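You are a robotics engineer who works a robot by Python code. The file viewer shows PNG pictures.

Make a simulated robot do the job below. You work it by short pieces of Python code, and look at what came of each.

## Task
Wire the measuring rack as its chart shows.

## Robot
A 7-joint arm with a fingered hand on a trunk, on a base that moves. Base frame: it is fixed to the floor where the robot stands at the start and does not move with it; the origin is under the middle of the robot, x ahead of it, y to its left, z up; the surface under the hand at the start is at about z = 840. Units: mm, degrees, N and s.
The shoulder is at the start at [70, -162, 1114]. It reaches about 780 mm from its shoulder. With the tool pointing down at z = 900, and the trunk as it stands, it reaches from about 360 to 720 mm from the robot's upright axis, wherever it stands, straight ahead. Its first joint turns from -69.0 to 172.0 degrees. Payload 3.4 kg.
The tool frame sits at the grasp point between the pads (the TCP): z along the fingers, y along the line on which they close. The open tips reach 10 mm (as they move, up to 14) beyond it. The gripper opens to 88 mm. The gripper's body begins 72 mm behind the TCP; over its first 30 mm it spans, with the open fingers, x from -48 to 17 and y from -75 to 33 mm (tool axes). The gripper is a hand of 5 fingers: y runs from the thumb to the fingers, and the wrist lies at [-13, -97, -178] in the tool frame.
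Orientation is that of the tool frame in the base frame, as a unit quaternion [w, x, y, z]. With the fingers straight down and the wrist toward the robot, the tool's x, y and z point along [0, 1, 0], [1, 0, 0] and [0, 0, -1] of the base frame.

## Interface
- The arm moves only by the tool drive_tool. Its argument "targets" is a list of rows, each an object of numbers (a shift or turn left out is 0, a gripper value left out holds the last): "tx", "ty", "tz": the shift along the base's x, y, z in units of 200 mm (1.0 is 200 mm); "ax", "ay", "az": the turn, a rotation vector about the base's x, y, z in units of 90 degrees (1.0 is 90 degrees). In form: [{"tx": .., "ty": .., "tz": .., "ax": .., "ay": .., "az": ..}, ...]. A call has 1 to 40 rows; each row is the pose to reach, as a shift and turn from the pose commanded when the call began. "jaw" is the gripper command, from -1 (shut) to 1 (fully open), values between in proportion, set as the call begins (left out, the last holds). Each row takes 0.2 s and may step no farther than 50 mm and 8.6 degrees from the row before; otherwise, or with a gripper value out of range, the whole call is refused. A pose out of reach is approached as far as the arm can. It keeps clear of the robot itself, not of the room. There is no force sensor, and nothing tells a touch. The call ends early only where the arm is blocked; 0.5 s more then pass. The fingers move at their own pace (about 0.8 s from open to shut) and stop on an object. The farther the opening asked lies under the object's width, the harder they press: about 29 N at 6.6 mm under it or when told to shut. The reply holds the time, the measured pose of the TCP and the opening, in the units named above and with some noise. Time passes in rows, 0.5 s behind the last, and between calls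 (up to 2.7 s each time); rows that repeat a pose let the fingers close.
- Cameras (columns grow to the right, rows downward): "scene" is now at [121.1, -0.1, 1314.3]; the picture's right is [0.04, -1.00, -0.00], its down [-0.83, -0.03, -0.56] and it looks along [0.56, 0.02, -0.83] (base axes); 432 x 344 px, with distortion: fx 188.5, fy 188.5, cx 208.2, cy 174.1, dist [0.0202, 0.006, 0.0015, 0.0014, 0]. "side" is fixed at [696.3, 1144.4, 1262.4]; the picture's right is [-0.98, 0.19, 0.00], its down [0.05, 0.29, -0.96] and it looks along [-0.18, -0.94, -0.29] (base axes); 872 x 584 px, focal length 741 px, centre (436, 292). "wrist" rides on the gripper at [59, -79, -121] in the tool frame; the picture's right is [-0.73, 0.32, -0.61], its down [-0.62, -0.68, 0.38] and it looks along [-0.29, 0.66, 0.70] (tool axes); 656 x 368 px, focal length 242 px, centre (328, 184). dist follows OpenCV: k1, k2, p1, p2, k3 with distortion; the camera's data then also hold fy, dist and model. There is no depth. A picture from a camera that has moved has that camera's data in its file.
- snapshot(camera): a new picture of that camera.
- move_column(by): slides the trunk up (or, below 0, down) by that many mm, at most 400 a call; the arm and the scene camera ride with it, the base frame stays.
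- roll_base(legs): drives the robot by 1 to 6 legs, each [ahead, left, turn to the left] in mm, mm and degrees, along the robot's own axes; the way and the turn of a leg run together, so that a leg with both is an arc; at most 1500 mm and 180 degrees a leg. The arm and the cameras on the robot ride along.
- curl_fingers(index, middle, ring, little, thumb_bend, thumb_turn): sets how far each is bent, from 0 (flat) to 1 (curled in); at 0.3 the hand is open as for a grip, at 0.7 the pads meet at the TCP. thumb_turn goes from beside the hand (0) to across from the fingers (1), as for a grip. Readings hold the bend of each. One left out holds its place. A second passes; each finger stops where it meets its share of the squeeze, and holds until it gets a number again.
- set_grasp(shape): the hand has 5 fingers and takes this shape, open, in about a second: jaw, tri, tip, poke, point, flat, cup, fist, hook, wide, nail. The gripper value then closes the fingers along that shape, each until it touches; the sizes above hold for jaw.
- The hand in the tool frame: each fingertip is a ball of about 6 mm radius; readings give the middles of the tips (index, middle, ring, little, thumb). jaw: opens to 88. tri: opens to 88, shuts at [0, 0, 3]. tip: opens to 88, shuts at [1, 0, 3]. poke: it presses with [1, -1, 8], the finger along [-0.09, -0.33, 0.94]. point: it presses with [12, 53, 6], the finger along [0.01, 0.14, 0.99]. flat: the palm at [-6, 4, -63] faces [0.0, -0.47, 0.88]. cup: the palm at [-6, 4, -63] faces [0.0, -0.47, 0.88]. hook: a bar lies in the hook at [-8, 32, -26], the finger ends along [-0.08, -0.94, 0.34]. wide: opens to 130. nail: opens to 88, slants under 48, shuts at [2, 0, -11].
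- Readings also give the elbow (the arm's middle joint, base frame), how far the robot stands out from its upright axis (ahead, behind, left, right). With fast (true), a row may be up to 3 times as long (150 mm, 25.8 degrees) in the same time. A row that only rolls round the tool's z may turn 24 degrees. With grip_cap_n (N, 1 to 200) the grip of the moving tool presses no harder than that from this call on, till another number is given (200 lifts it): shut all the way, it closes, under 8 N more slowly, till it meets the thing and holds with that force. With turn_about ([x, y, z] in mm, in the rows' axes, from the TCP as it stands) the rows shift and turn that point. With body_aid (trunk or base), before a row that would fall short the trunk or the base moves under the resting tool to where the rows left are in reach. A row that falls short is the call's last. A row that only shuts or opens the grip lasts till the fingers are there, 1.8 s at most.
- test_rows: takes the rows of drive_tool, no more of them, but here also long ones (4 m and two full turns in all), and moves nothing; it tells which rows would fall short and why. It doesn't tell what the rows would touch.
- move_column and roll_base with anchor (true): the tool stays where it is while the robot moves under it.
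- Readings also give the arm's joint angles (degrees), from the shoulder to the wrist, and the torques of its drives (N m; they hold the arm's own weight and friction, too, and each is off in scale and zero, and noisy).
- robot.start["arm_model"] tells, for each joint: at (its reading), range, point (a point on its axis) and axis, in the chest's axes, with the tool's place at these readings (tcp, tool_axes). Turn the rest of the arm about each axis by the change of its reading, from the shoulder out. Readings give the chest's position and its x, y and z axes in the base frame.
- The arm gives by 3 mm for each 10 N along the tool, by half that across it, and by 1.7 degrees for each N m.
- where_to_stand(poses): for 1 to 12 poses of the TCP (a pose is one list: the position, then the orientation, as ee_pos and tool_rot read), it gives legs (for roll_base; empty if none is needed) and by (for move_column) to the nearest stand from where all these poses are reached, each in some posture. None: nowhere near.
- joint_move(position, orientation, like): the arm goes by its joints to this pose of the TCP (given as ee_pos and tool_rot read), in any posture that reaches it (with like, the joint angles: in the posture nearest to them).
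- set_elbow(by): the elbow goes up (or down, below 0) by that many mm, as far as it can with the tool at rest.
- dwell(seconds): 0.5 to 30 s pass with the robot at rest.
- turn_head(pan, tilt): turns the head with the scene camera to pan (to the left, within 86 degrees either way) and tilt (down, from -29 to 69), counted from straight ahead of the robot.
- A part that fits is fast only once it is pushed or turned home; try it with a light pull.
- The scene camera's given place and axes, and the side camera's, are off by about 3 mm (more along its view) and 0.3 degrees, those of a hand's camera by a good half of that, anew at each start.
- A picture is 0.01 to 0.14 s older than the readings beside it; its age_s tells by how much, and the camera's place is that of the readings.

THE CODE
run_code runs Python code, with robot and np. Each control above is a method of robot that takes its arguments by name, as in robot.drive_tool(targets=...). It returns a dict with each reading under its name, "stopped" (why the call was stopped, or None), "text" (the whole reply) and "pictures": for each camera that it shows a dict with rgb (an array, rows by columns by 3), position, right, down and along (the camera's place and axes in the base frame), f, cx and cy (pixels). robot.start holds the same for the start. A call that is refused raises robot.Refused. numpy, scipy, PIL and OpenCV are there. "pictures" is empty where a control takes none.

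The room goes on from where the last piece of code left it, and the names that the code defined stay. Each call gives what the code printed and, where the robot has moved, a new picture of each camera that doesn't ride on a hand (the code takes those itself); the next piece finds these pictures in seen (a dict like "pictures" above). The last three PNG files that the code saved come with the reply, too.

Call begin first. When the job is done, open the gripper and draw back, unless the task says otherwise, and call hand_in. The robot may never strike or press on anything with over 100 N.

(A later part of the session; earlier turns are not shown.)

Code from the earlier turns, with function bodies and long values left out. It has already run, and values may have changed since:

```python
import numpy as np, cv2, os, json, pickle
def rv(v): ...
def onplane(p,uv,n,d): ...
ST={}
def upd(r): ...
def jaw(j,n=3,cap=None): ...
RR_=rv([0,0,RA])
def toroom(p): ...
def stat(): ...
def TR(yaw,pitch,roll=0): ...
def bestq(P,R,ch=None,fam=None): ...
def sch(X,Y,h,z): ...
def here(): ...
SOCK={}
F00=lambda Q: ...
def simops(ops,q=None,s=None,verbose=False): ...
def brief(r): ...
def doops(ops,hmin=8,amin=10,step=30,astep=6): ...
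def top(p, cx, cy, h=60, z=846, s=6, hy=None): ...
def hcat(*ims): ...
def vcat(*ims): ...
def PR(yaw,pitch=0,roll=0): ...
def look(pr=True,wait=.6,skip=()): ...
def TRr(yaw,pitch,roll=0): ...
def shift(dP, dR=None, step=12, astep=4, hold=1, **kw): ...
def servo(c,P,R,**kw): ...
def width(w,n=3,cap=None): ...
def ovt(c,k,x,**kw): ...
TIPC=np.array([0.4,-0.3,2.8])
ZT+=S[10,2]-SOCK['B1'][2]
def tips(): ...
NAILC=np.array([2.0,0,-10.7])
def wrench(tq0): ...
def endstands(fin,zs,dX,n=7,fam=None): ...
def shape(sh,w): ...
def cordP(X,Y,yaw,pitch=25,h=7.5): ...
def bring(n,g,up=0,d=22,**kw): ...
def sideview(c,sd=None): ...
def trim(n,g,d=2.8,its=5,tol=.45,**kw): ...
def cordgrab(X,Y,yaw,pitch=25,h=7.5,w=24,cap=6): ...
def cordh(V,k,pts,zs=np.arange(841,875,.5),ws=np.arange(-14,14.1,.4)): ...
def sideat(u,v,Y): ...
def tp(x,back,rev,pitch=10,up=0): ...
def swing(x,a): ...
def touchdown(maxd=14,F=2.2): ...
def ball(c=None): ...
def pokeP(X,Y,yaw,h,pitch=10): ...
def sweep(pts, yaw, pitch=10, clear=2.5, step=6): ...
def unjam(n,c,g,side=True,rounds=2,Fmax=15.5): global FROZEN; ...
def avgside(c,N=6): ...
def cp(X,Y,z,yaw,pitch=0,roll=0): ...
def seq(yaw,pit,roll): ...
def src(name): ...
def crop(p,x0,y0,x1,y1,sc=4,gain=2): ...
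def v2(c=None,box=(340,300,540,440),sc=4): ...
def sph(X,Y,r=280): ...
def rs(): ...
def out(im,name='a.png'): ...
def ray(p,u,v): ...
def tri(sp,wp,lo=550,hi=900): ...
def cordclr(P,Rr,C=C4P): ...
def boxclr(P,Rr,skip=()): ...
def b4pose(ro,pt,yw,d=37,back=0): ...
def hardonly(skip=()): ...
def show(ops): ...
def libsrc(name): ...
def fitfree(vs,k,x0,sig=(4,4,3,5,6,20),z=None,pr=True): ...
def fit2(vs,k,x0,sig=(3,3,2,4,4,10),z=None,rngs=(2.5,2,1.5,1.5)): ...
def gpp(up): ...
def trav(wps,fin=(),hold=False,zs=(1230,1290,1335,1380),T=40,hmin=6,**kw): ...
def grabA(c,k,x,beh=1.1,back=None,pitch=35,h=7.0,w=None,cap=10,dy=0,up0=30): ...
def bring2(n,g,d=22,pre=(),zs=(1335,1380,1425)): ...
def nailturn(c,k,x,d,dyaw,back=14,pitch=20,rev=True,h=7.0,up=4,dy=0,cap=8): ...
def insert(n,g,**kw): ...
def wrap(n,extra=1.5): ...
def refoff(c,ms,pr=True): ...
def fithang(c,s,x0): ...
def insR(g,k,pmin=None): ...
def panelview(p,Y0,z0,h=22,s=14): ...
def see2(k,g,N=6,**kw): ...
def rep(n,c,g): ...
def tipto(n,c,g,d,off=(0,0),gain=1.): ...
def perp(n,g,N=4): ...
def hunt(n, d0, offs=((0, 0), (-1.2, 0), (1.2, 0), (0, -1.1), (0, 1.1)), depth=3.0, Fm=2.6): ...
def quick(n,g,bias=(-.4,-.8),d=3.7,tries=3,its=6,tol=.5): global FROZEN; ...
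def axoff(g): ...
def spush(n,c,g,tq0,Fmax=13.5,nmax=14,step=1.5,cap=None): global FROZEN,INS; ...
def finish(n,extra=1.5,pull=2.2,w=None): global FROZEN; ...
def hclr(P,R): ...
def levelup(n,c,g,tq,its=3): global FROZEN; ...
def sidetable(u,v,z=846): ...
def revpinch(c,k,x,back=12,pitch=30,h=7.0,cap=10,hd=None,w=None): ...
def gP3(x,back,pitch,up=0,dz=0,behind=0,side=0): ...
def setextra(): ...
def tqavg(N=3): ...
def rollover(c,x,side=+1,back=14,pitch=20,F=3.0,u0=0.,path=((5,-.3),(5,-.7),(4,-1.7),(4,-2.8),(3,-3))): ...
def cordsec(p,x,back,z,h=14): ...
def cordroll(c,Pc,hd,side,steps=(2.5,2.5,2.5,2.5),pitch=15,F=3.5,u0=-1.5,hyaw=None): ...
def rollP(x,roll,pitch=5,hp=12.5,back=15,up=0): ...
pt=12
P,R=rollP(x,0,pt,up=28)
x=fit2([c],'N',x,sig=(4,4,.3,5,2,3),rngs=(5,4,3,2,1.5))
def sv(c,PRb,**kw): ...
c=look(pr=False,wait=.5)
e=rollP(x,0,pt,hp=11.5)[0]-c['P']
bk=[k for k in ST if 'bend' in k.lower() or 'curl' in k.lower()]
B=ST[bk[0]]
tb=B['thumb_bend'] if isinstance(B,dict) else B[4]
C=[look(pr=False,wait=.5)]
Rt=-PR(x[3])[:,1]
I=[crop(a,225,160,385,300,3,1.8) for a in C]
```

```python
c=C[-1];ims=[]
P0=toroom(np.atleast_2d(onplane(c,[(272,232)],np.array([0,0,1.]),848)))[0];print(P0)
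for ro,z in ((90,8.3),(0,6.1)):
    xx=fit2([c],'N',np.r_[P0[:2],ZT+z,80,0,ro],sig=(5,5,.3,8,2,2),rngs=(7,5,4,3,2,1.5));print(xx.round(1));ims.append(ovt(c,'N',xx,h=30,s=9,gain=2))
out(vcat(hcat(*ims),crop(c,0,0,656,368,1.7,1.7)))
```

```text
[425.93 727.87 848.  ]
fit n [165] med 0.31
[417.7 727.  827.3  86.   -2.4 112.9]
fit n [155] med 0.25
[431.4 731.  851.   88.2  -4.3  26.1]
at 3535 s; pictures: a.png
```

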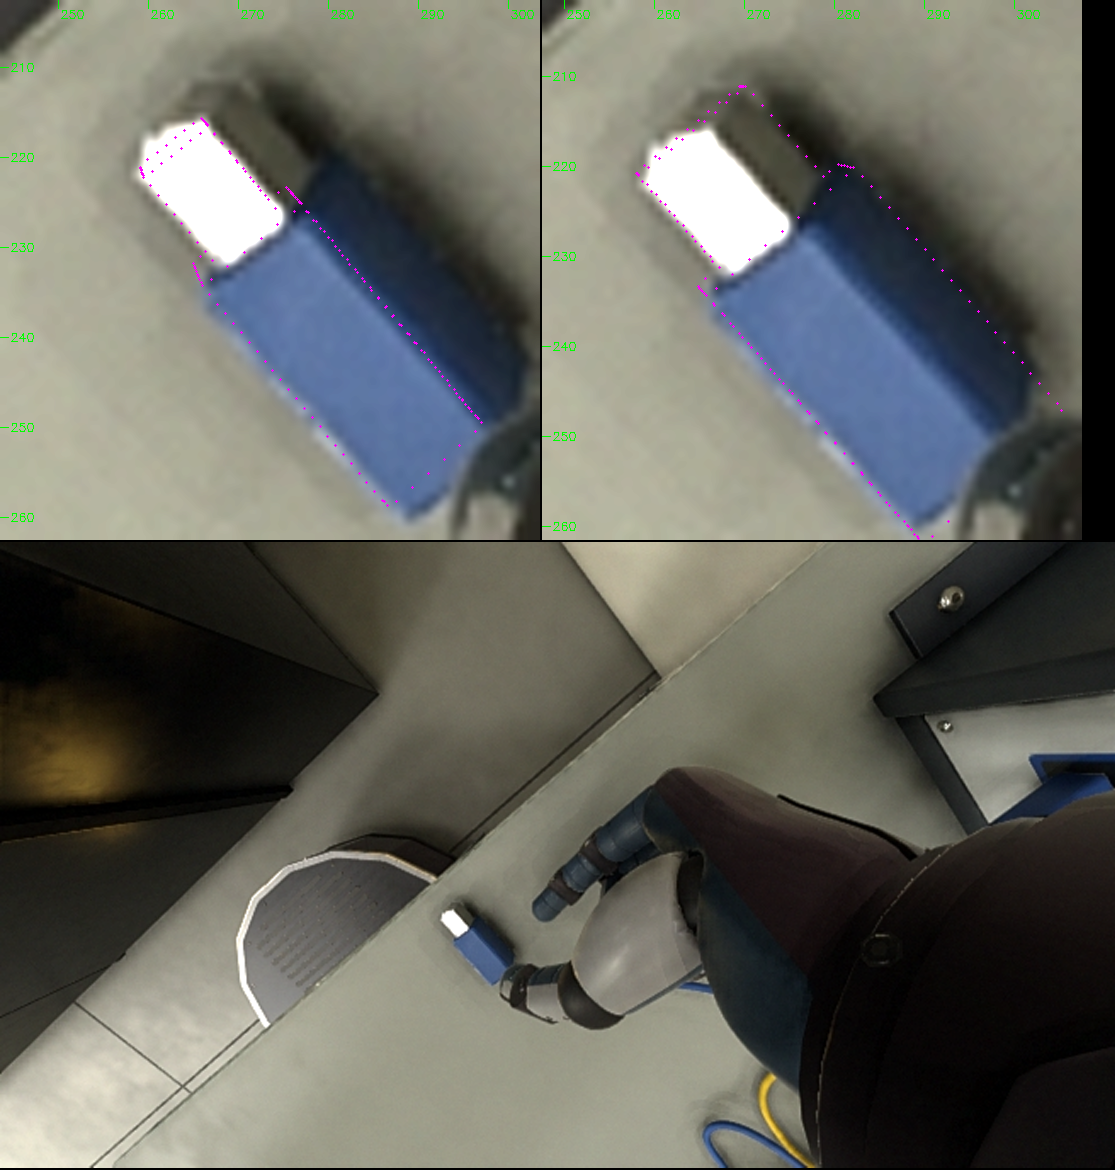

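```python
doops([('go',(np.array([455,715,900.]),TR(100,12,30)),(np.array([445,700,900.]),TR(95,15,0)))],hmin=3)
shape('tip',24)
doops([('go',(np.array([440,690,890.]),TR(90,20,0)))],hmin=3)
c=look(pr=True);stat()
P0=np.array([427,728.])
x=fit2([c],'N',np.r_[P0,ZT+8.3,87,0,90],sig=(5,5,.3,8,2,2),rngs=(7,5,4,3,2,1.5));print(x.round(1))
out(hcat(top(c,420,720,h=70,z=ZT,s=5),ovt(c,'N',x,h=40,s=7,gain=2)))
```

```text
loc 68 [-0.56 -1.19  1.1   0.01  0.05 -0.16] rms 0.14
t 3542.5 P [439.4 692.7 890.2] ypr [90.2 20.1 -0.4] q [ -17.   77.  -98.   94.  -36.  -69. -134.] elb [ 390.  730. 1289.] w 23.5 stand [ -65.  691.   90. 1380.] clr ('chart', 76.4)
fit n [156] med 0.26
[430.6 729.7 849.9  86.5  -0.2  89.3]
at 3542 s; pictures: scene, side, a.png
```

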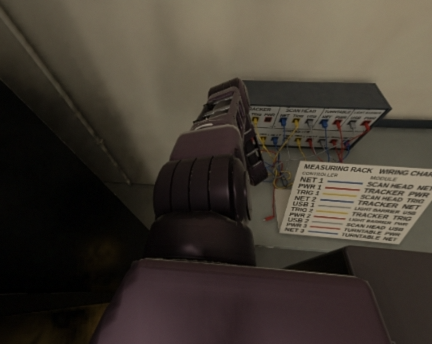

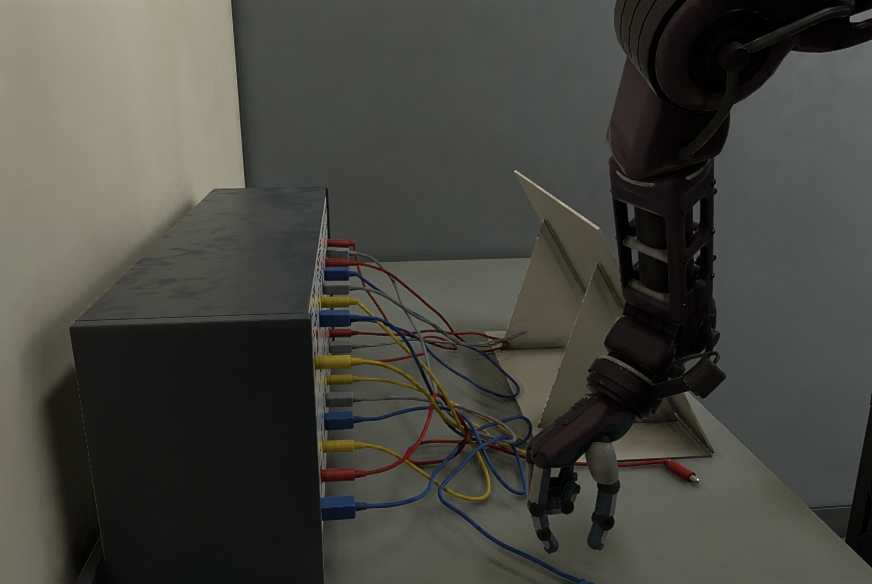

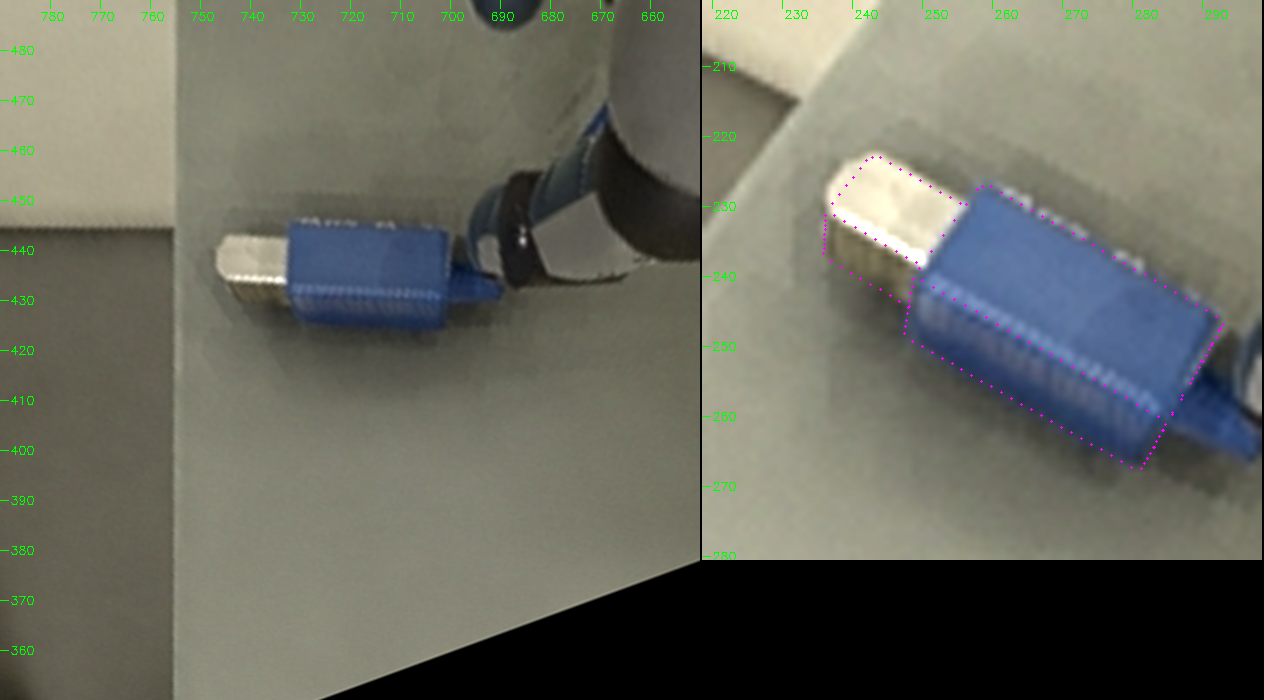

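```python
x[2]=ZT+8.3;YE=755.3
def noseP(p,hd,pitch,roll,up=0):
    R=TRr(hd,pitch,roll);return np.array(p,float)+[0,0,up]-R@TIPC,RR_@R
pA=x[:3]+PR(x[3])[:,0]*5.5;hA=x[3]-180
for pt in (10,20,30):
    A_=noseP(pA,hA,pt,0)
    print(pt,'A',[(round(e[0]),)+e[1:] for e in endstands([A_],(1190,1230,1290,1335),(0,-50,-110),n=4)])
    for X in (380,430):
        B_=noseP([X,YE+8,ZT+7],-90,pt,88)
        print('   B',X,[(round(e[0]),)+e[1:]+(bestq(*B_,sch(e[1],e[2],90,e[3]),fam=F00)[1].round(0).tolist(),) for e in endstands([B_],(1190,1230,1290,1335,1380),(0,-50,-110),n=2)])
        print('   AB',X,[(round(e[0]),)+e[1:] for e in endstands([A_,B_],(1190,1230,1290,1335),(0,-50,-110),n=3)])
```

```text
10 A [(25, 15, 496, 1290), (23, 25, 461, 1335), (22, -15, 531, 1290), (21, 25, 461, 1230)]
   B 380 [(27, -175, 699, 1380, [-34.0, 34.0, -0.0, 75.0, -20.0, -62.0, -52.0]), (24, -165, 629, 1380, [31.0, 56.0, -119.0, 73.0, 27.0, -64.0, -1.0])]
   AB 380 [(7, -45, 804, 1335), (4, -25, 454, 1335), (4, 25, 384, 1335)]
   B 430 [(31, -175, 699, 1380, [16.0, 61.0, -109.0, 65.0, 18.0, -53.0, 2.0]), (30, -165, 629, 1380, [23.0, 58.0, -107.0, 63.0, 25.0, -56.0, -10.0])]
   AB 430 [(9, -55, 769, 1335), (7, -55, 524, 1335), (7, -25, 489, 1335)]
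20 A [(17, -55, 776, 1335), (16, -65, 706, 1290), (16, -55, 776, 1190), (16, 15, 496, 1290)]
   B 380 [(30, -175, 734, 1380, [20.0, 60.0, -116.0, 73.0, 28.0, -60.0, 9.0]), (28, -175, 664, 1380, [27.0, 58.0, -113.0, 69.0, 34.0, -62.0, -3.0])]
   AB 380 [(5, -65, 664, 1335), (4, -25, 559, 1335), (3, 25, 454, 1335)]
   B 430 [(31, -175, 699, 1380, [20.0, 60.0, -111.0, 61.0, 33.0, -51.0, -4.0]), (30, -165, 629, 1380, [27.0, 56.0, -108.0, 57.0, 39.0, -55.0, -15.0])]
   AB 430 [(11, -65, 734, 1335), (10, -65, 664, 1335), (9, -45, 594, 1335)]
30 A [(17, -45, 811, 1335), (17, -45, 811, 1190), (16, -55, 776, 1290), (12, -65, 741, 1230)]
   B 380 [(31, -175, 700, 1380, [25.0, 58.0, -112.0, 67.0, 43.0, -59.0, -2.0]), (30, -165, 770, 1380, [15.0, 61.0, -109.0, 72.0, 34.0, -59.0, 8.0])]
   AB 380 [(7, -65, 735, 1335), (7, -45, 805, 1335), (2, -95, 805, 1290)]
   B 430 [(31, -115, 735, 1380, [20.0, 60.0, -111.0, 71.0, 38.0, -60.0, 4.0]), (31, -175, 700, 1380, [20.0, 58.0, -106.0, 54.0, 46.0, -51.0, -13.0])]
   AB 430 [(13, -45, 805, 1335), (8, -65, 735, 1290), (7, -65, 665, 1290)]
at 3542 s; pictures: none, as the robot has not moved
```

```python
res_=[]
for pt in (15,20,26):
  for X0,Y0,z0 in ((-65,706,1290),(-55,776,1335),(-55,776,1290),(-45,811,1335),(-65,740,1290),(-65,740,1240)):
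    A_=noseP(pA,hA,pt,0)
    pre=[('go',(np.array([420,700,930.]),TR(60,20)),(np.array([400,710,940.]),TR(0,20))),('anchor',-90,Y0-20),('go',(np.array([400,730,920.]),TR(-40,pt))),('acol',z0),('anchor',X0,Y0),('go',noseP(pA+[-15,10,0],-75,pt,0,up=45),noseP(pA+[0,10,0],hA,pt,0,up=30))]
    r0=simops(pre+[('go',A_)])
    if not r0['ok']: print(pt,X0,Y0,z0,'fail');continue
    pB=np.array([410,YE+9,ZT+7])
    post=[('go',noseP(pA,hA,pt,0,up=8),noseP(pB,-90,pt,0,up=14),noseP(pB,-90,pt,25,up=14)),('anchor',-110,Y0),('acol',1335),('go',noseP(pB,-90,pt,55,up=14)),('anchor',-165,Y0-20),('acol',1380),('go',noseP(pB,-90,pt,88,up=14))]
    r=simops(post,q=r0['q'],s=r0['s']);print(pt,X0,Y0,z0,r0['mm'],r0['me'],r0['arm'],r0['hand'],r0['q'],'|',r['ok'],r['mm'],r['arm'],r['hand'],r['q'])
```

```text
15 -65 706 1290 1 1 93 25 [ -19.   87.  -65.   64.  163.  -63. -158.] | True 1 78 -17 [-25.  53. -28.  74.   1. -68. -34.]
15 -55 776 1335 1 11 93 26 [ -44.   73.  -35.   54.  151.  -64. -161.] | False 1 110 22 [ -65.   95.  -36.   95.  163.    4. -149.]
15 -55 776 1290 fail
15 -45 811 1335 fail
15 -65 740 1290 fail
15 -65 740 1240 1 1 93 26 [  33.   98. -120.   74.  163.  -62. -161.] | True 2 78 -17 [  15.   64. -106.   75.   20.  -61.    3.]
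20 -65 706 1290 5 5 93 22 [   4.   86.  -88.   62.  159.  -66. -152.] | True 4 78 -17 [  7.  63. -84.  72.  24. -64. -11.]
20 -55 776 1335 1 5 93 22 [ -25.   76.  -63.   53.  159.  -64. -160.] | True 3 78 -17 [-19.  62. -58.  75.  12. -64. -11.]
20 -55 776 1290 fail
20 -45 811 1335 1 12 93 22 [ -44.   73.  -41.   55.  152.  -63. -160.] | True 2 78 -17 [-38.  54. -30.  74.   1. -63. -20.]
20 -65 740 1290 1 1 93 22 [ -13.   86.  -76.   62.  163.  -64. -158.] | True 1 78 -17 [-19.  60. -48.  74.  12. -66. -20.]
20 -65 740 1240 1 1 93 22 [  11.   96. -100.   73.  163.  -63. -157.] | True 1 78 -17 [  4.  64. -87.  74.  22. -62.  -5.]
26 -65 706 1290 11 11 93 17 [   4.   83.  -83.   59.  151.  -70. -144.] | True 11 77 -17 [ 11.  63. -86.  69.  32. -64. -12.]
26 -55 776 1335 3 3 93 17 [  -7.   75.  -86.   50.  161.  -66. -156.] | True 2 77 -17 [  3.  65. -88.  72.  27. -60.  -2.]
26 -55 776 1290 1 1 93 17 [  -4.   85.  -90.   64.  163.  -63. -156.] | True 1 77 -17 [ -5.  64. -77.  72.  24. -61.  -6.]
26 -45 811 1335 1 3 93 17 [ -19.   75.  -76.   53.  161.  -63. -159.] | True 1 77 -17 [-10.  65. -76.  73.  21. -59.  -1.]
26 -65 740 1290 6 6 93 17 [   2.   84.  -89.   60.  158.  -67. -150.] | True 6 77 -17 [  8.  64. -88.  71.  30. -62.  -7.]
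26 -65 740 1240 8 8 93 17 [   9.   94.  -95.   71.  156.  -66. -149.] | True 7 77 -17 [  8.  64. -88.  71.  30. -62.  -7.]
at 3542 s; pictures: none, as the robot has not moved
```

```python
pt=26;X0,Y0,z0=-65,706,1290
pre=[('go',(np.array([420,700,930.]),TR(60,20)),(np.array([400,710,940.]),TR(0,20))),('anchor',-90,Y0-20),('go',(np.array([400,730,920.]),TR(-40,pt))),('acol',z0),('anchor',X0,Y0),('go',noseP(pA+[-15,10,0],-75,pt,0,up=45),noseP(pA+[0,14,0],hA,pt,0,up=28))]
doops(pre,hmin=5);width(20,4,cap=200);stat()
c=look(pr=False);x1=fit2([c],'N',x,sig=(5,5,.3,4,1,2),z=ZT+8.3,rngs=(6,4,3,2,1.5));print(x1.round(1))
out(hcat(top(c,420,730,h=60,z=ZT,s=6),ovt(c,'N',x1,h=45,s=7,gain=2)))
```

```text
t 3556.9 P [431.3 751.1 876.9] ypr [-93.3  26.   -0.2] q [   3.   88.  -79.   64.  149.  -71. -140.] elb [ 399.  780. 1251.] w 20.8 stand [ -67.  705.   90. 1295.] clr ('rack', 143.3)
fit n [140] med 0.19
[431.7 730.5 847.6  87.1   0.   87.7]
at 3558 s; pictures: scene, side, a.png
```

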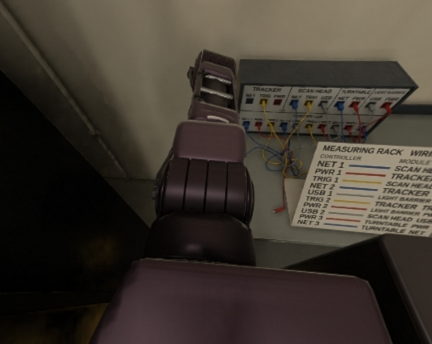

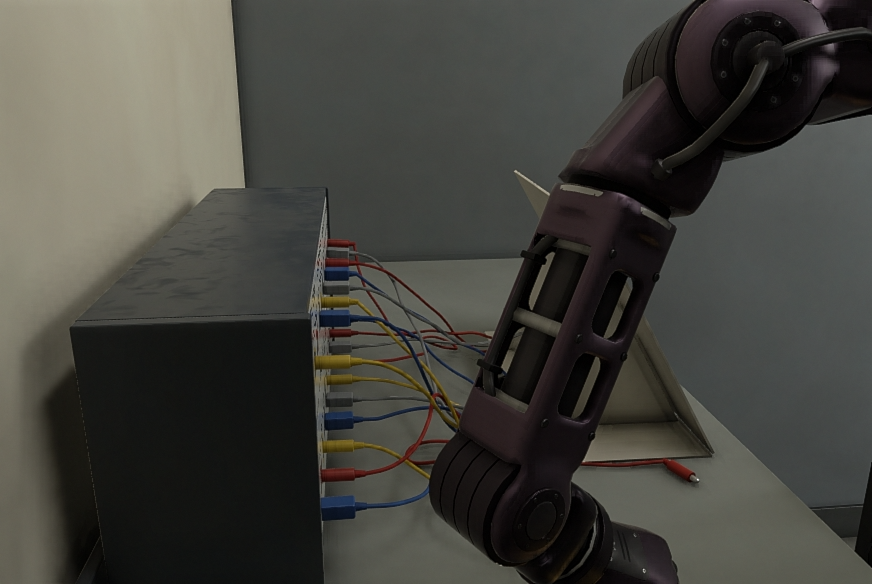

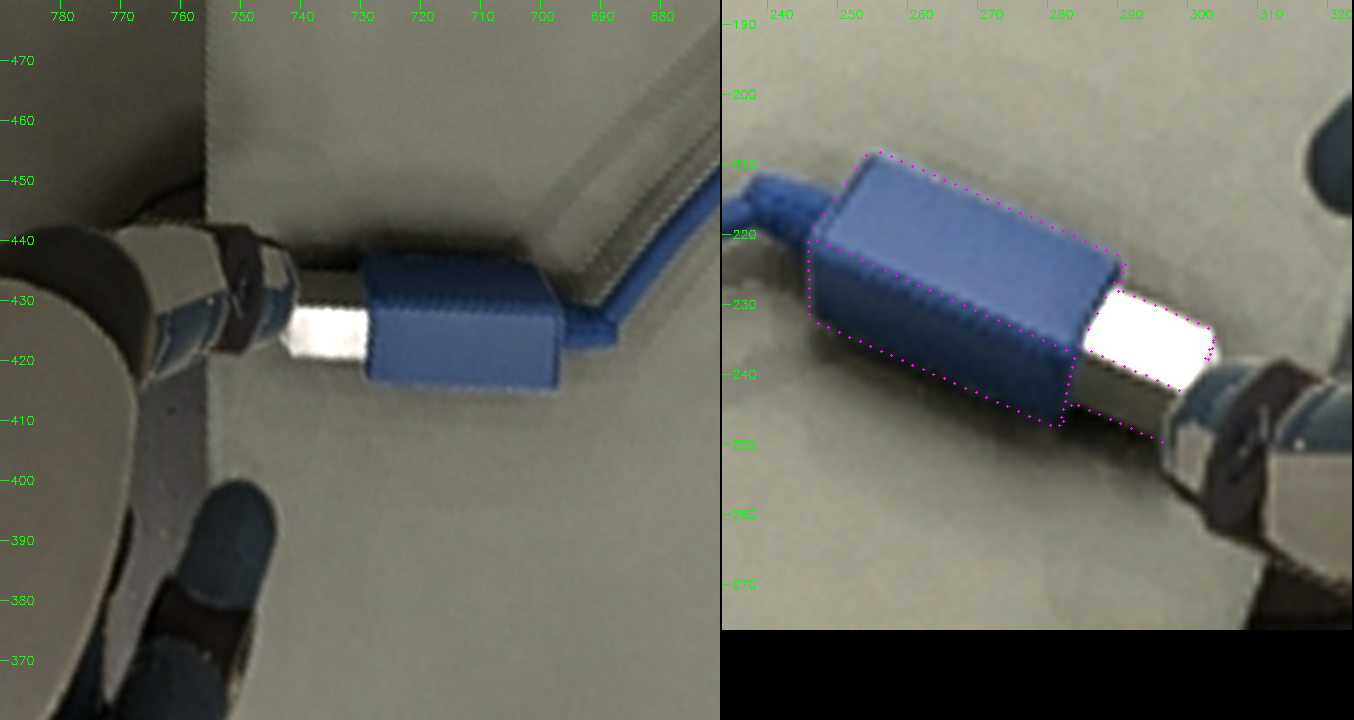

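```python
x=x1.copy();pA=x[:3]+PR(x[3])[:,0]*6.5;hA=x[3]-180
sv(c,noseP(pA,hA,pt,0,up=14));c=look(pr=False,wait=.5);sv(c,noseP(pA,hA,pt,0,up=2),step=5);c=look(pr=False,wait=.5)
e=noseP(pA,hA,pt,0,up=.3)[0]-c['P'];print('err',e.round(1));shift(e*.85)
C=[look(pr=False,wait=.5)];print((noseP(pA,hA,pt,0)[0]-C[0]['P']).round(1));jaw(-1,6,cap=5);jaw(-1,2,cap=10);print(tips());C.append(look(pr=False,wait=.5))
pB=np.array([405,YE+14,ZT+7])
doops([('go',noseP(pA,hA,pt,0,up=8),noseP(pB,-90,pt,0,up=14),noseP(pB,-90,pt,25,up=14))],hmin=-5,step=8,astep=3);print(tips());C.append(look(pr=False,wait=.5))
I=[crop(a,215,150,385,280,3,1.8) for a in C];out(hcat(*I));stat()
```

```text
err [ 0.6 -0.1 -2.5]
[ 1.1  0.1 -0.3]
(2.7, [0.7, 5.6, 3.1], [-0.4, -9.7, 1.9])
(4.1, [0.7, 5.6, 3.1], [1.4, -9.7, 1.6])
t 3569.1 P [404.5 771.8 862.7] ypr [-90.3  26.3  24.7] q [  4.  95. -75.  96. 111. -41. -94.] elb [ 402.  779. 1292.] w 4.1 stand [ -67.  705.   90. 1295.] clr ('table', 159.8)
at 3569 s; pictures: scene, side, a.png
```

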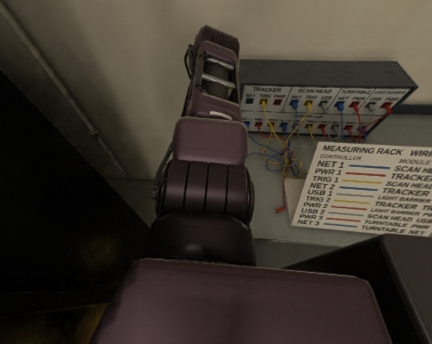

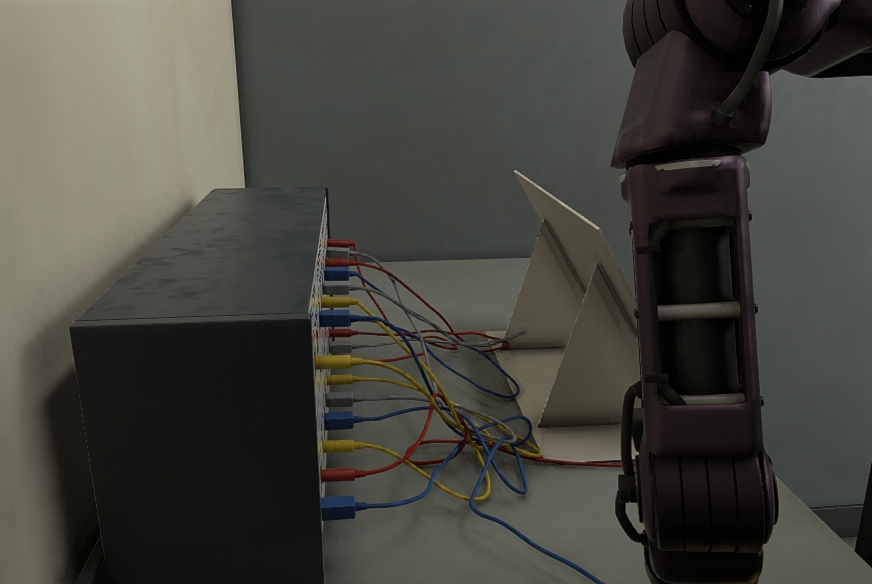

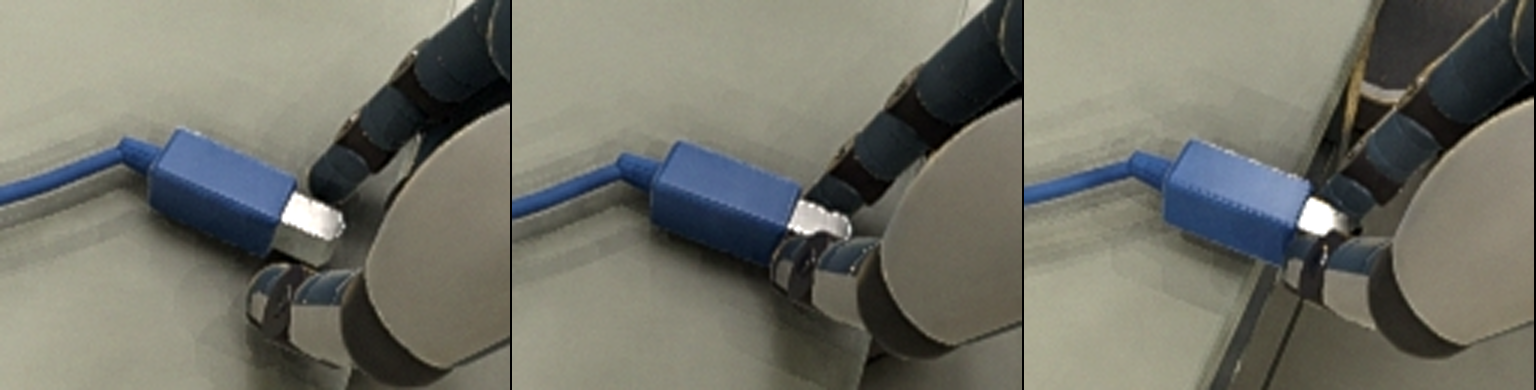

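```python
post=[('anchor',-110,Y0),('acol',1335),('go',noseP(pB,-90,pt,55,up=14)),('anchor',-165,Y0-20),('acol',1380),('go',noseP(pB,-90,pt,89,up=14))]
r=simops(post,verbose=True)
C=[]
doops(post[:3],hmin=-30,step=8,astep=3);C.append(look(pr=False,wait=.5));print(tips())
doops(post[3:],hmin=-30,step=8,astep=3);C.append(look(pr=False,wait=.5));print(tips());stat()
c=C[-1];print('pinch',(c['P']+c['R']@TIPC).round(1))
I=[crop(a,175,130,395,310,3.5,1.8) for a in C];out(hcat(*I))
```

```text
anchor True [403. 772. 866.] [   4.   93.  -76.   85.  120.  -45. -106.] 36 161 22
   acol True [403. 772. 866.] [   4.   86.  -76.   77.  119.  -45. -107.] 36 161 22
   go True [403. 771. 861.] [  6.  85. -79.  96.  56. -45. -36.] 36 144 5
   anchor True [403. 771. 861.] [  8.  83. -78.  82.  69. -43. -55.] 36 144 5
   acol True [403. 771. 861.] [  8.  74. -78.  71.  70. -41. -58.] 36 144 5
   go True [403. 771. 860.] [  9.  61. -82.  69.  30. -67. -14.] 14 75 -18
(3.2, [0.7, 5.6, 3.1], [1.0, -8.7, 1.7])
(3.2, [0.7, 5.6, 3.1], [1.0, -8.7, 1.7])
t 3581.3 P [403.5 770.9 861.5] ypr [-106.4    9.1   88.8] q [  7.  62. -79.  70.  28. -67. -14.] elb [ 252.  783. 1210.] w 3.2 stand [-167.  687.   90. 1380.] clr ('table', 76.2)
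pinch [405.7 769.6 859.1]
at 3581 s; pictures: scene, side, a.png
```

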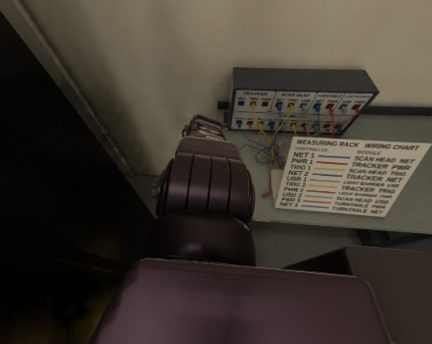

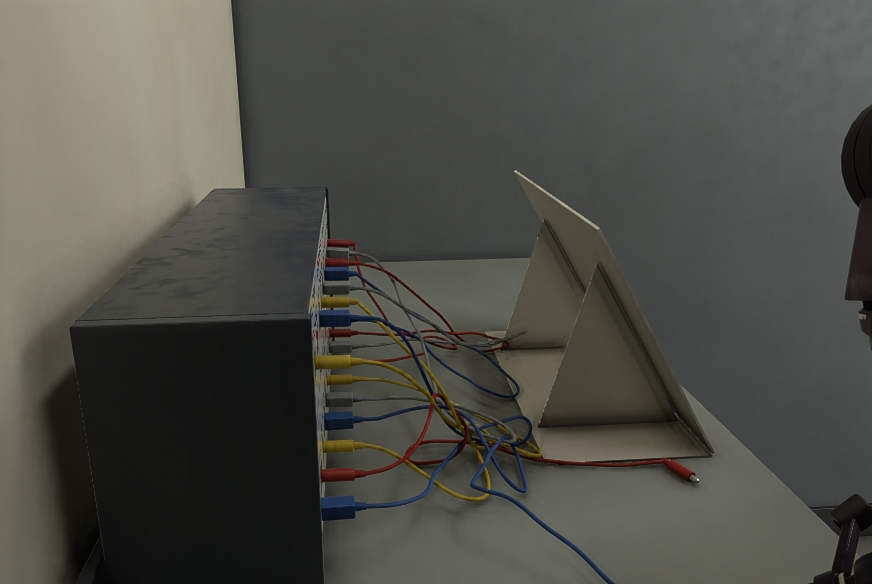

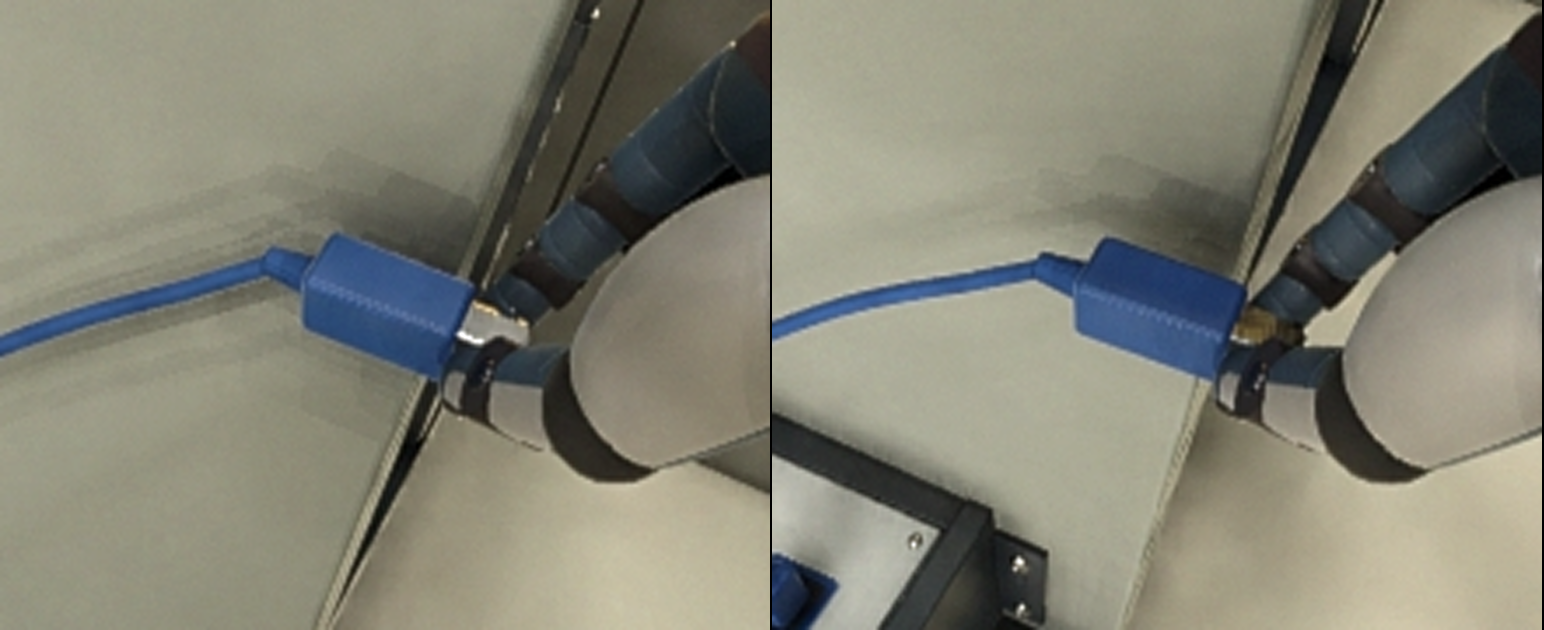

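```python
def noseQ(p,tilt,yaw=0,roll=89):
    R=rv([0,0,yaw])@rv([-tilt,0,0])@TRr(-90,pt,roll);return np.array(p,float)-R@TIPC,RR_@R
W=[noseQ([400,800,875],10),noseQ([395,815,880],25),noseQ([395,815,880],33)]
r=simops([('go',w) for w in W],verbose=True);print(brief(r))
C=[]
if r['ok'] and r['arm']>25:
    for w in W[1:]:
        doops([('go',W[0],w)] if not C else [('go',w)],hmin=-30,step=8,astep=3);C.append(look(pr=False,wait=.5));print(tips())
    doops([('go',noseQ([395,800,870],12),noseQ([392,785,862],0))],hmin=-30,step=8,astep=3);C.append(look(pr=False,wait=.5));print(tips());stat()
    I=[crop(a,100,110,395,330,2.4,1.8) for a in C];out(hcat(*I))
```

```text
go True [398. 802. 874.] [ 14.  58. -79.  64.  35. -75. -29.] 6 72 -13
   go True [393. 816. 879.] [ 23.  49. -91.  48.  45. -80. -43.] 1 47 -18
   go True [393. 816. 879.] [  25.   42. -100.   36.   53.  -79.  -51.] 1 29 -24
{'ok': True, 'mm': 1, 'arm': 29, 'hand': -24, 'leg': 999, 'q': array([  25.,   42., -100.,   36.,   53.,  -79.,  -51.]), 'me': 2, 's': array([-167.,  687.,   90., 1380.])}
(3.2, [0.7, 5.6, 3.1], [1.0, -8.7, 1.7])
(3.2, [0.7, 5.6, 3.1], [1.0, -8.7, 1.7])
(3.2, [0.7, 5.6, 3.1], [-0.4, -9.1, 2.5])
t 3589.0 P [387.2 785.2 861.2] ypr [-94.2  22.   88.6] q [ 19.  62. -95.  72.  34. -68.  -9.] elb [ 251.  811. 1216.] w 3.2 stand [-168.  688.   90. 1379.] clr ('table', 76.9)
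at 3589 s; pictures: scene, side, a.png
```

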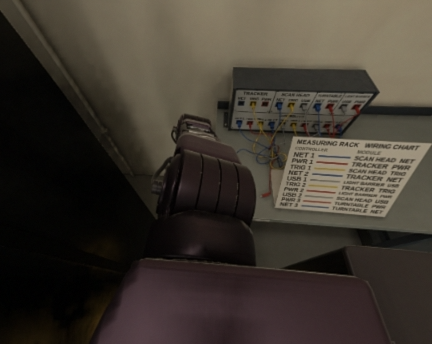

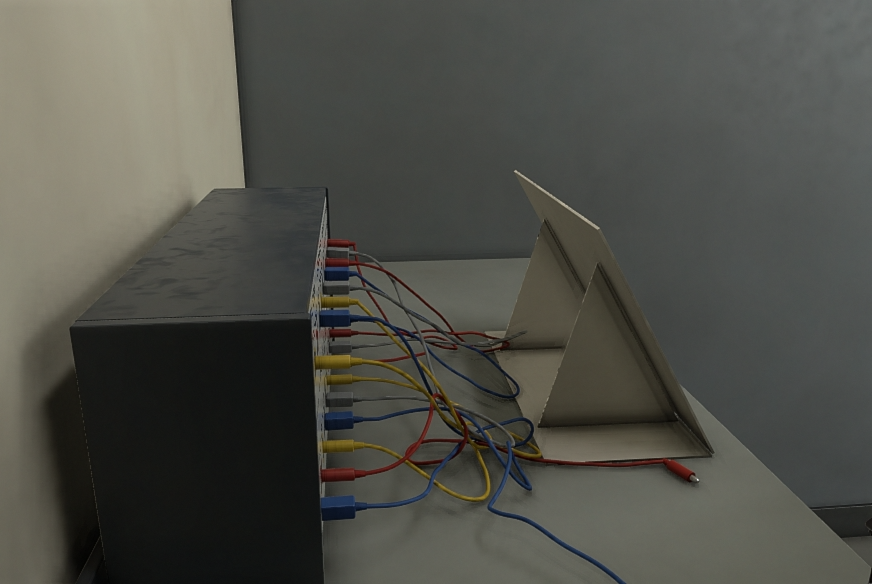

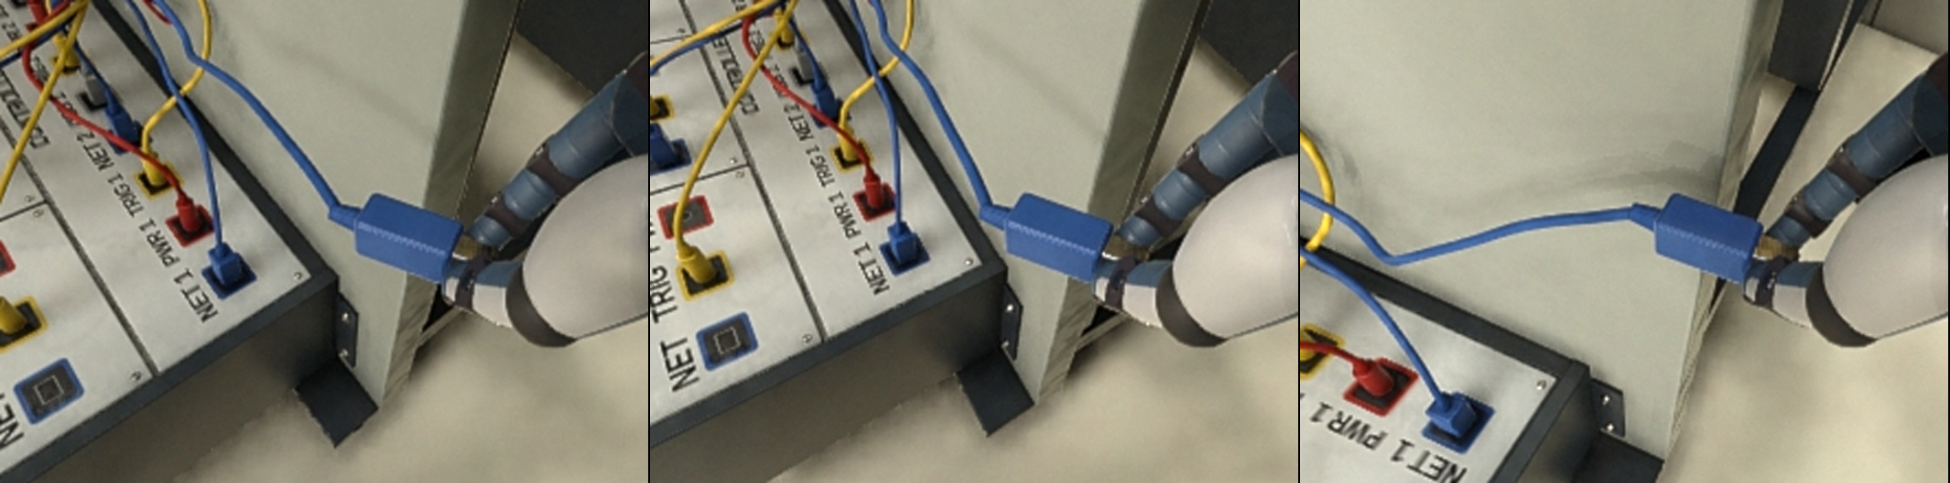

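```python
doops([('go',noseQ([368,778,860],0)),('go',noseQ([366,YE+11,ZT+15],0))],hmin=-40,step=6,astep=3);c=look(pr=False,wait=.5)
pin=c['P']+c['R']@TIPC;print('pinch',pin.round(1),'index',(c['P']+c['R']@np.array(ST['fingertips'][0])).round(1))
xx=fit2([c],'N',np.r_[pin+[0,-6.5,0],90,0,0],sig=(1,3,1,6,6,4),rngs=(6,4,3,2,1.5));print(xx.round(1))
out(hcat(top(c,380,745,h=50,z=ZT,s=6),ovt(c,'N',xx,h=45,s=7,gain=2)));stat()
```

```text
pinch [365.5 764.3 854.7] index [366.3 763.1 848. ]
fit n [93] med 0.11
[369.9 757.1 853.1  92.1  -3.7  -4. ]
t 3591.6 P [364.4 766.2 856. ] ypr [-100.9   15.    89.1] q [ 18.  60. -98.  76.  32. -70.  -3.] elb [ 246.  812. 1214.] w 2.3 stand [-167.  686.   90. 1382.] clr ('table', 71.5)
at 3592 s; pictures: scene, side, a.png
```

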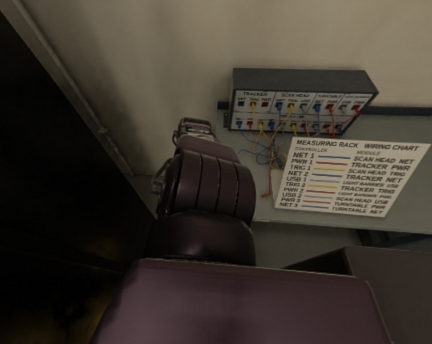

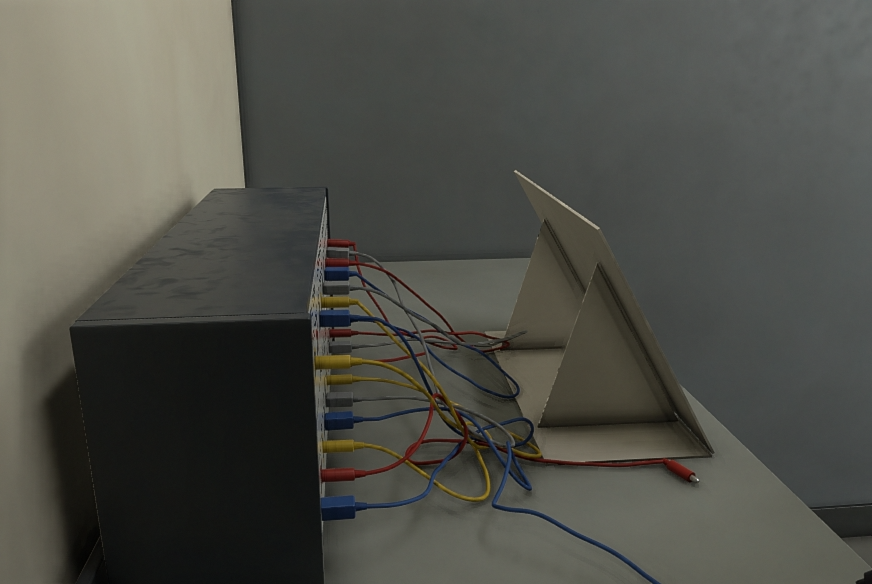

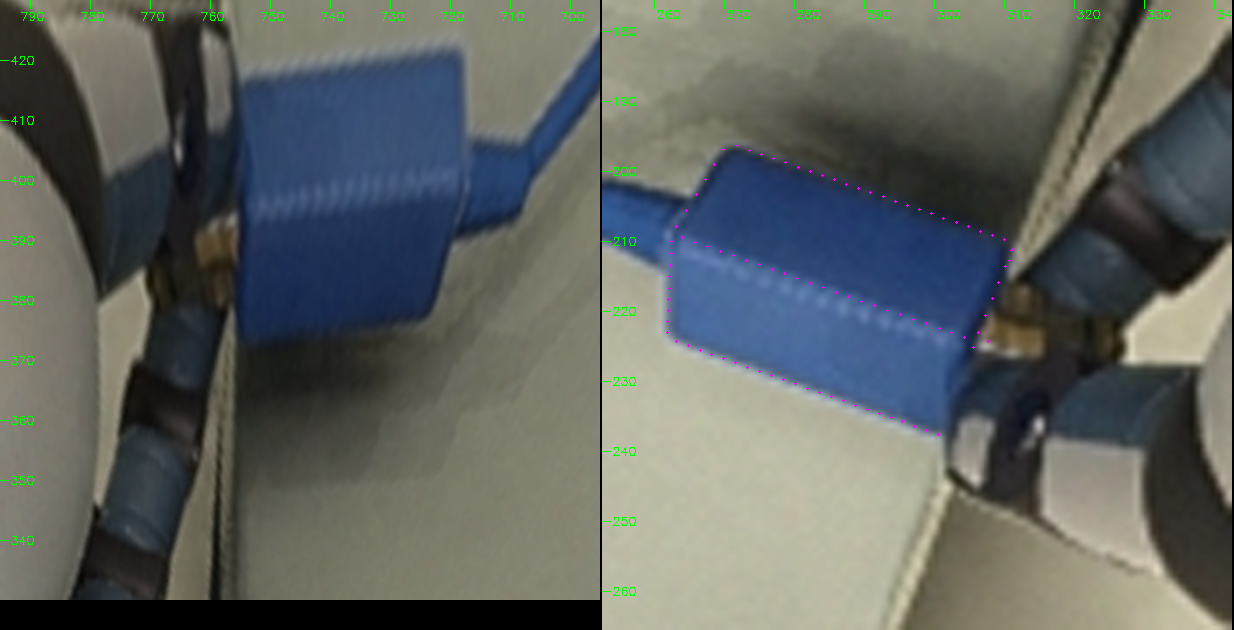

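```python
shift([0,1,-3],step=3);tq=np.array(ST['joint torques'])
for i in range(3):
    shift([0,0,-1.6]);print(wrench(tq).round(1),end=' ')
c=look(pr=False,wait=.5);C=[c];print((c['P']+c['R']@TIPC).round(1))
width(12,4,cap=200);C.append(look(pr=False,wait=.5));print(tips())
width(20,3);shift([0,22,0],step=5);C.append(look(pr=False,wait=.5));c=C[-1]
xx=fit2([c],'N',np.r_[xx[:2]+[0,1],ZT+6.1,92,0,0],sig=(4,4,1,8,2,4),rngs=(6,4,3,2,1.5));print(xx.round(1))
I=[crop(a,205,150,375,280,3,1.8) for a in C];out(vcat(hcat(*I),ovt(c,'N',xx,h=40,s=7,gain=2)));stat()
```

```text
[ 0.8 -1.  -1. ] [ 1.3 -1.1 -2.1] [ 0.6 -0.5 -2.4] [365.  765.7 846.4]
(11.8, [0.9, 12.5, 5.1], [0.1, -12.9, 1.6])
fit n [152] med 0.2
[361.8 763.1 853.1 106.8   0.7   5.5]
t 3600.2 P [364.  789.4 847.4] ypr [-100.8   14.9   89. ] q [ 20.  58. -97.  71.  34. -70.  -6.] elb [ 237.  817. 1201.] w 19.8 stand [-167.  686.   90. 1382.] clr ('table', 63.5)
at 3600 s; pictures: scene, side, a.png
```

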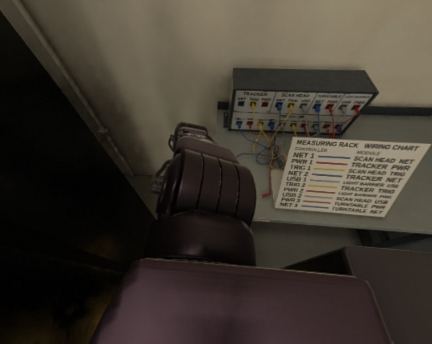

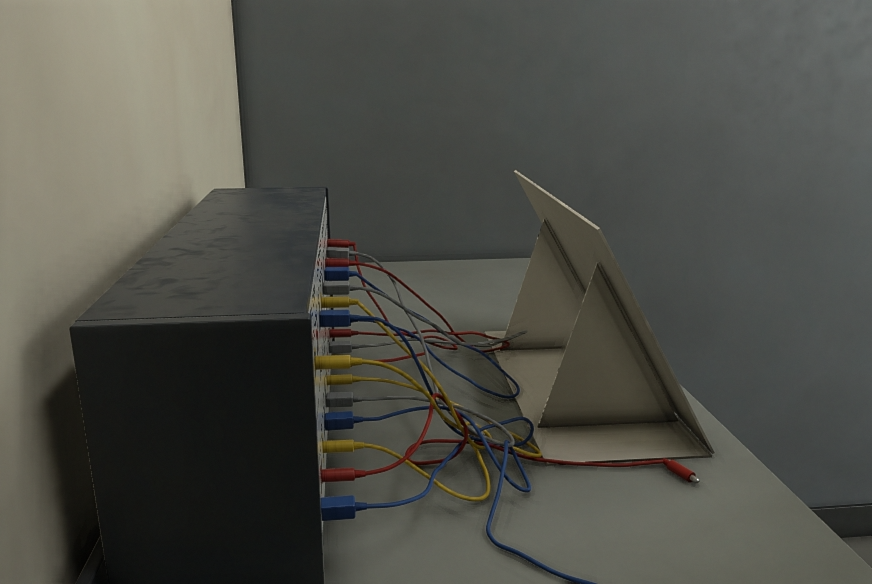

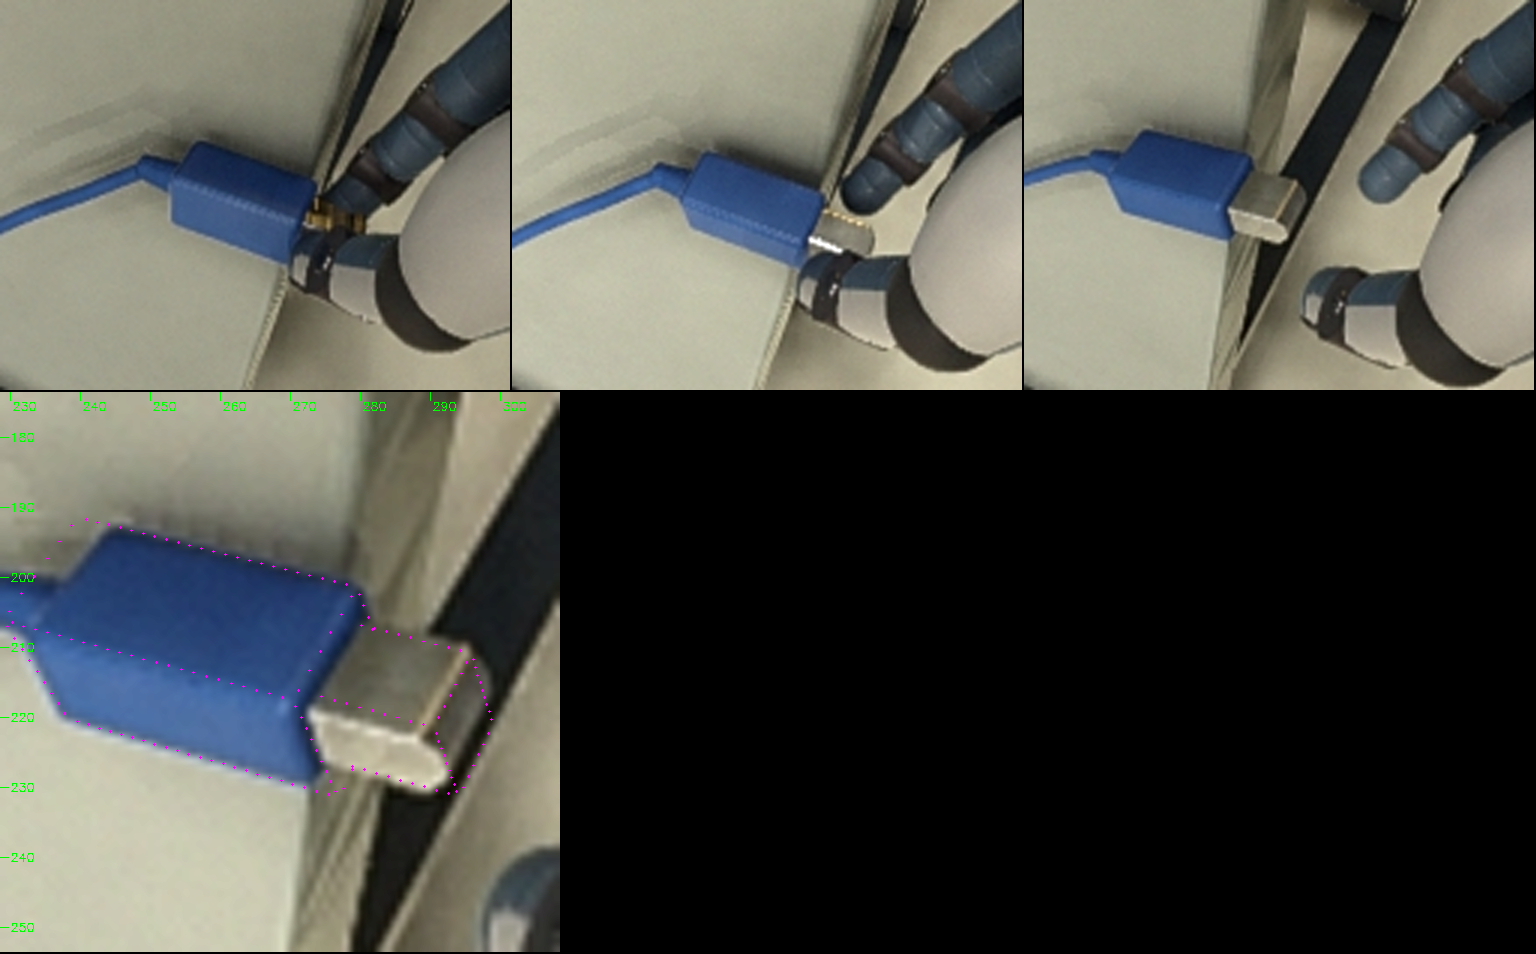

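```python
def insRoll(n,d,roll,pitch,back=24,yaw=0):
    R=TRr(yaw,pitch,roll);return SOCK[n]+[-d-11.7-back,0,0]-R@NAILC,RR_@R
hardonly()
for ro in (90,-90):
    for pt_ in (30,35,42,50):
        F=[insRoll('T1',20,ro,pt_),insRoll('T1',-11.7,ro,pt_)]
        E=endstands(F,(1230,1290,1335,1380,1425),(0,-50,-110),n=3)
        print(ro,pt_,hclr(*F[1])[0],hclr(*insRoll('T1',-5,ro,pt_))[0],[(round(e[0]),)+e[1:]+(bestq(*F[1],sch(e[1],e[2],90,e[3]),fam=F00)[1].round(0).astype(int).tolist(),) for e in E])
setextra()
```

```text
90 30 0.1 3.5 [(30, 25, 450, 1380, [1, 94, -93, 93, -61, -55, 2]), (30, 25, 380, 1380, [15, 92, -93, 92, -55, -42, -8]), (30, -115, 520, 1380, [-19, 77, -86, 38, -87, -56, 52])]
90 35 3.2 4.9 [(30, 25, 450, 1380, [-6, 94, -85, 96, -54, -55, -1]), (30, 25, 380, 1380, [5, 92, -81, 94, -45, -44, -13]), (30, -75, 555, 1425, [-28, 74, -75, 48, -78, -56, 37])]
90 42 4.9 8.1 [(30, 25, 449, 1380, [22, 94, -108, 99, -44, -54, -8]), (30, -25, 484, 1380, [9, 93, -103, 87, -54, -52, 9]), (30, 25, 379, 1380, [-22, 92, -52, 97, -33, -47, -19])]
90 50 8.7 12.7 [(29, -105, 623, 1425, [-24, 71, -90, 43, -62, -54, 46]), (29, 25, 413, 1380, [14, 92, -90, 101, -27, -52, -20]), (29, -25, 483, 1380, [-9, 93, -82, 91, -42, -52, 3])]
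-90 30 44.3 47.2 []
-90 35 41.0 44.2 []
-90 42 36.4 39.8 []
-90 50 31.0 34.7 []
at 3600 s; pictures: none, as the robot has not moved
```

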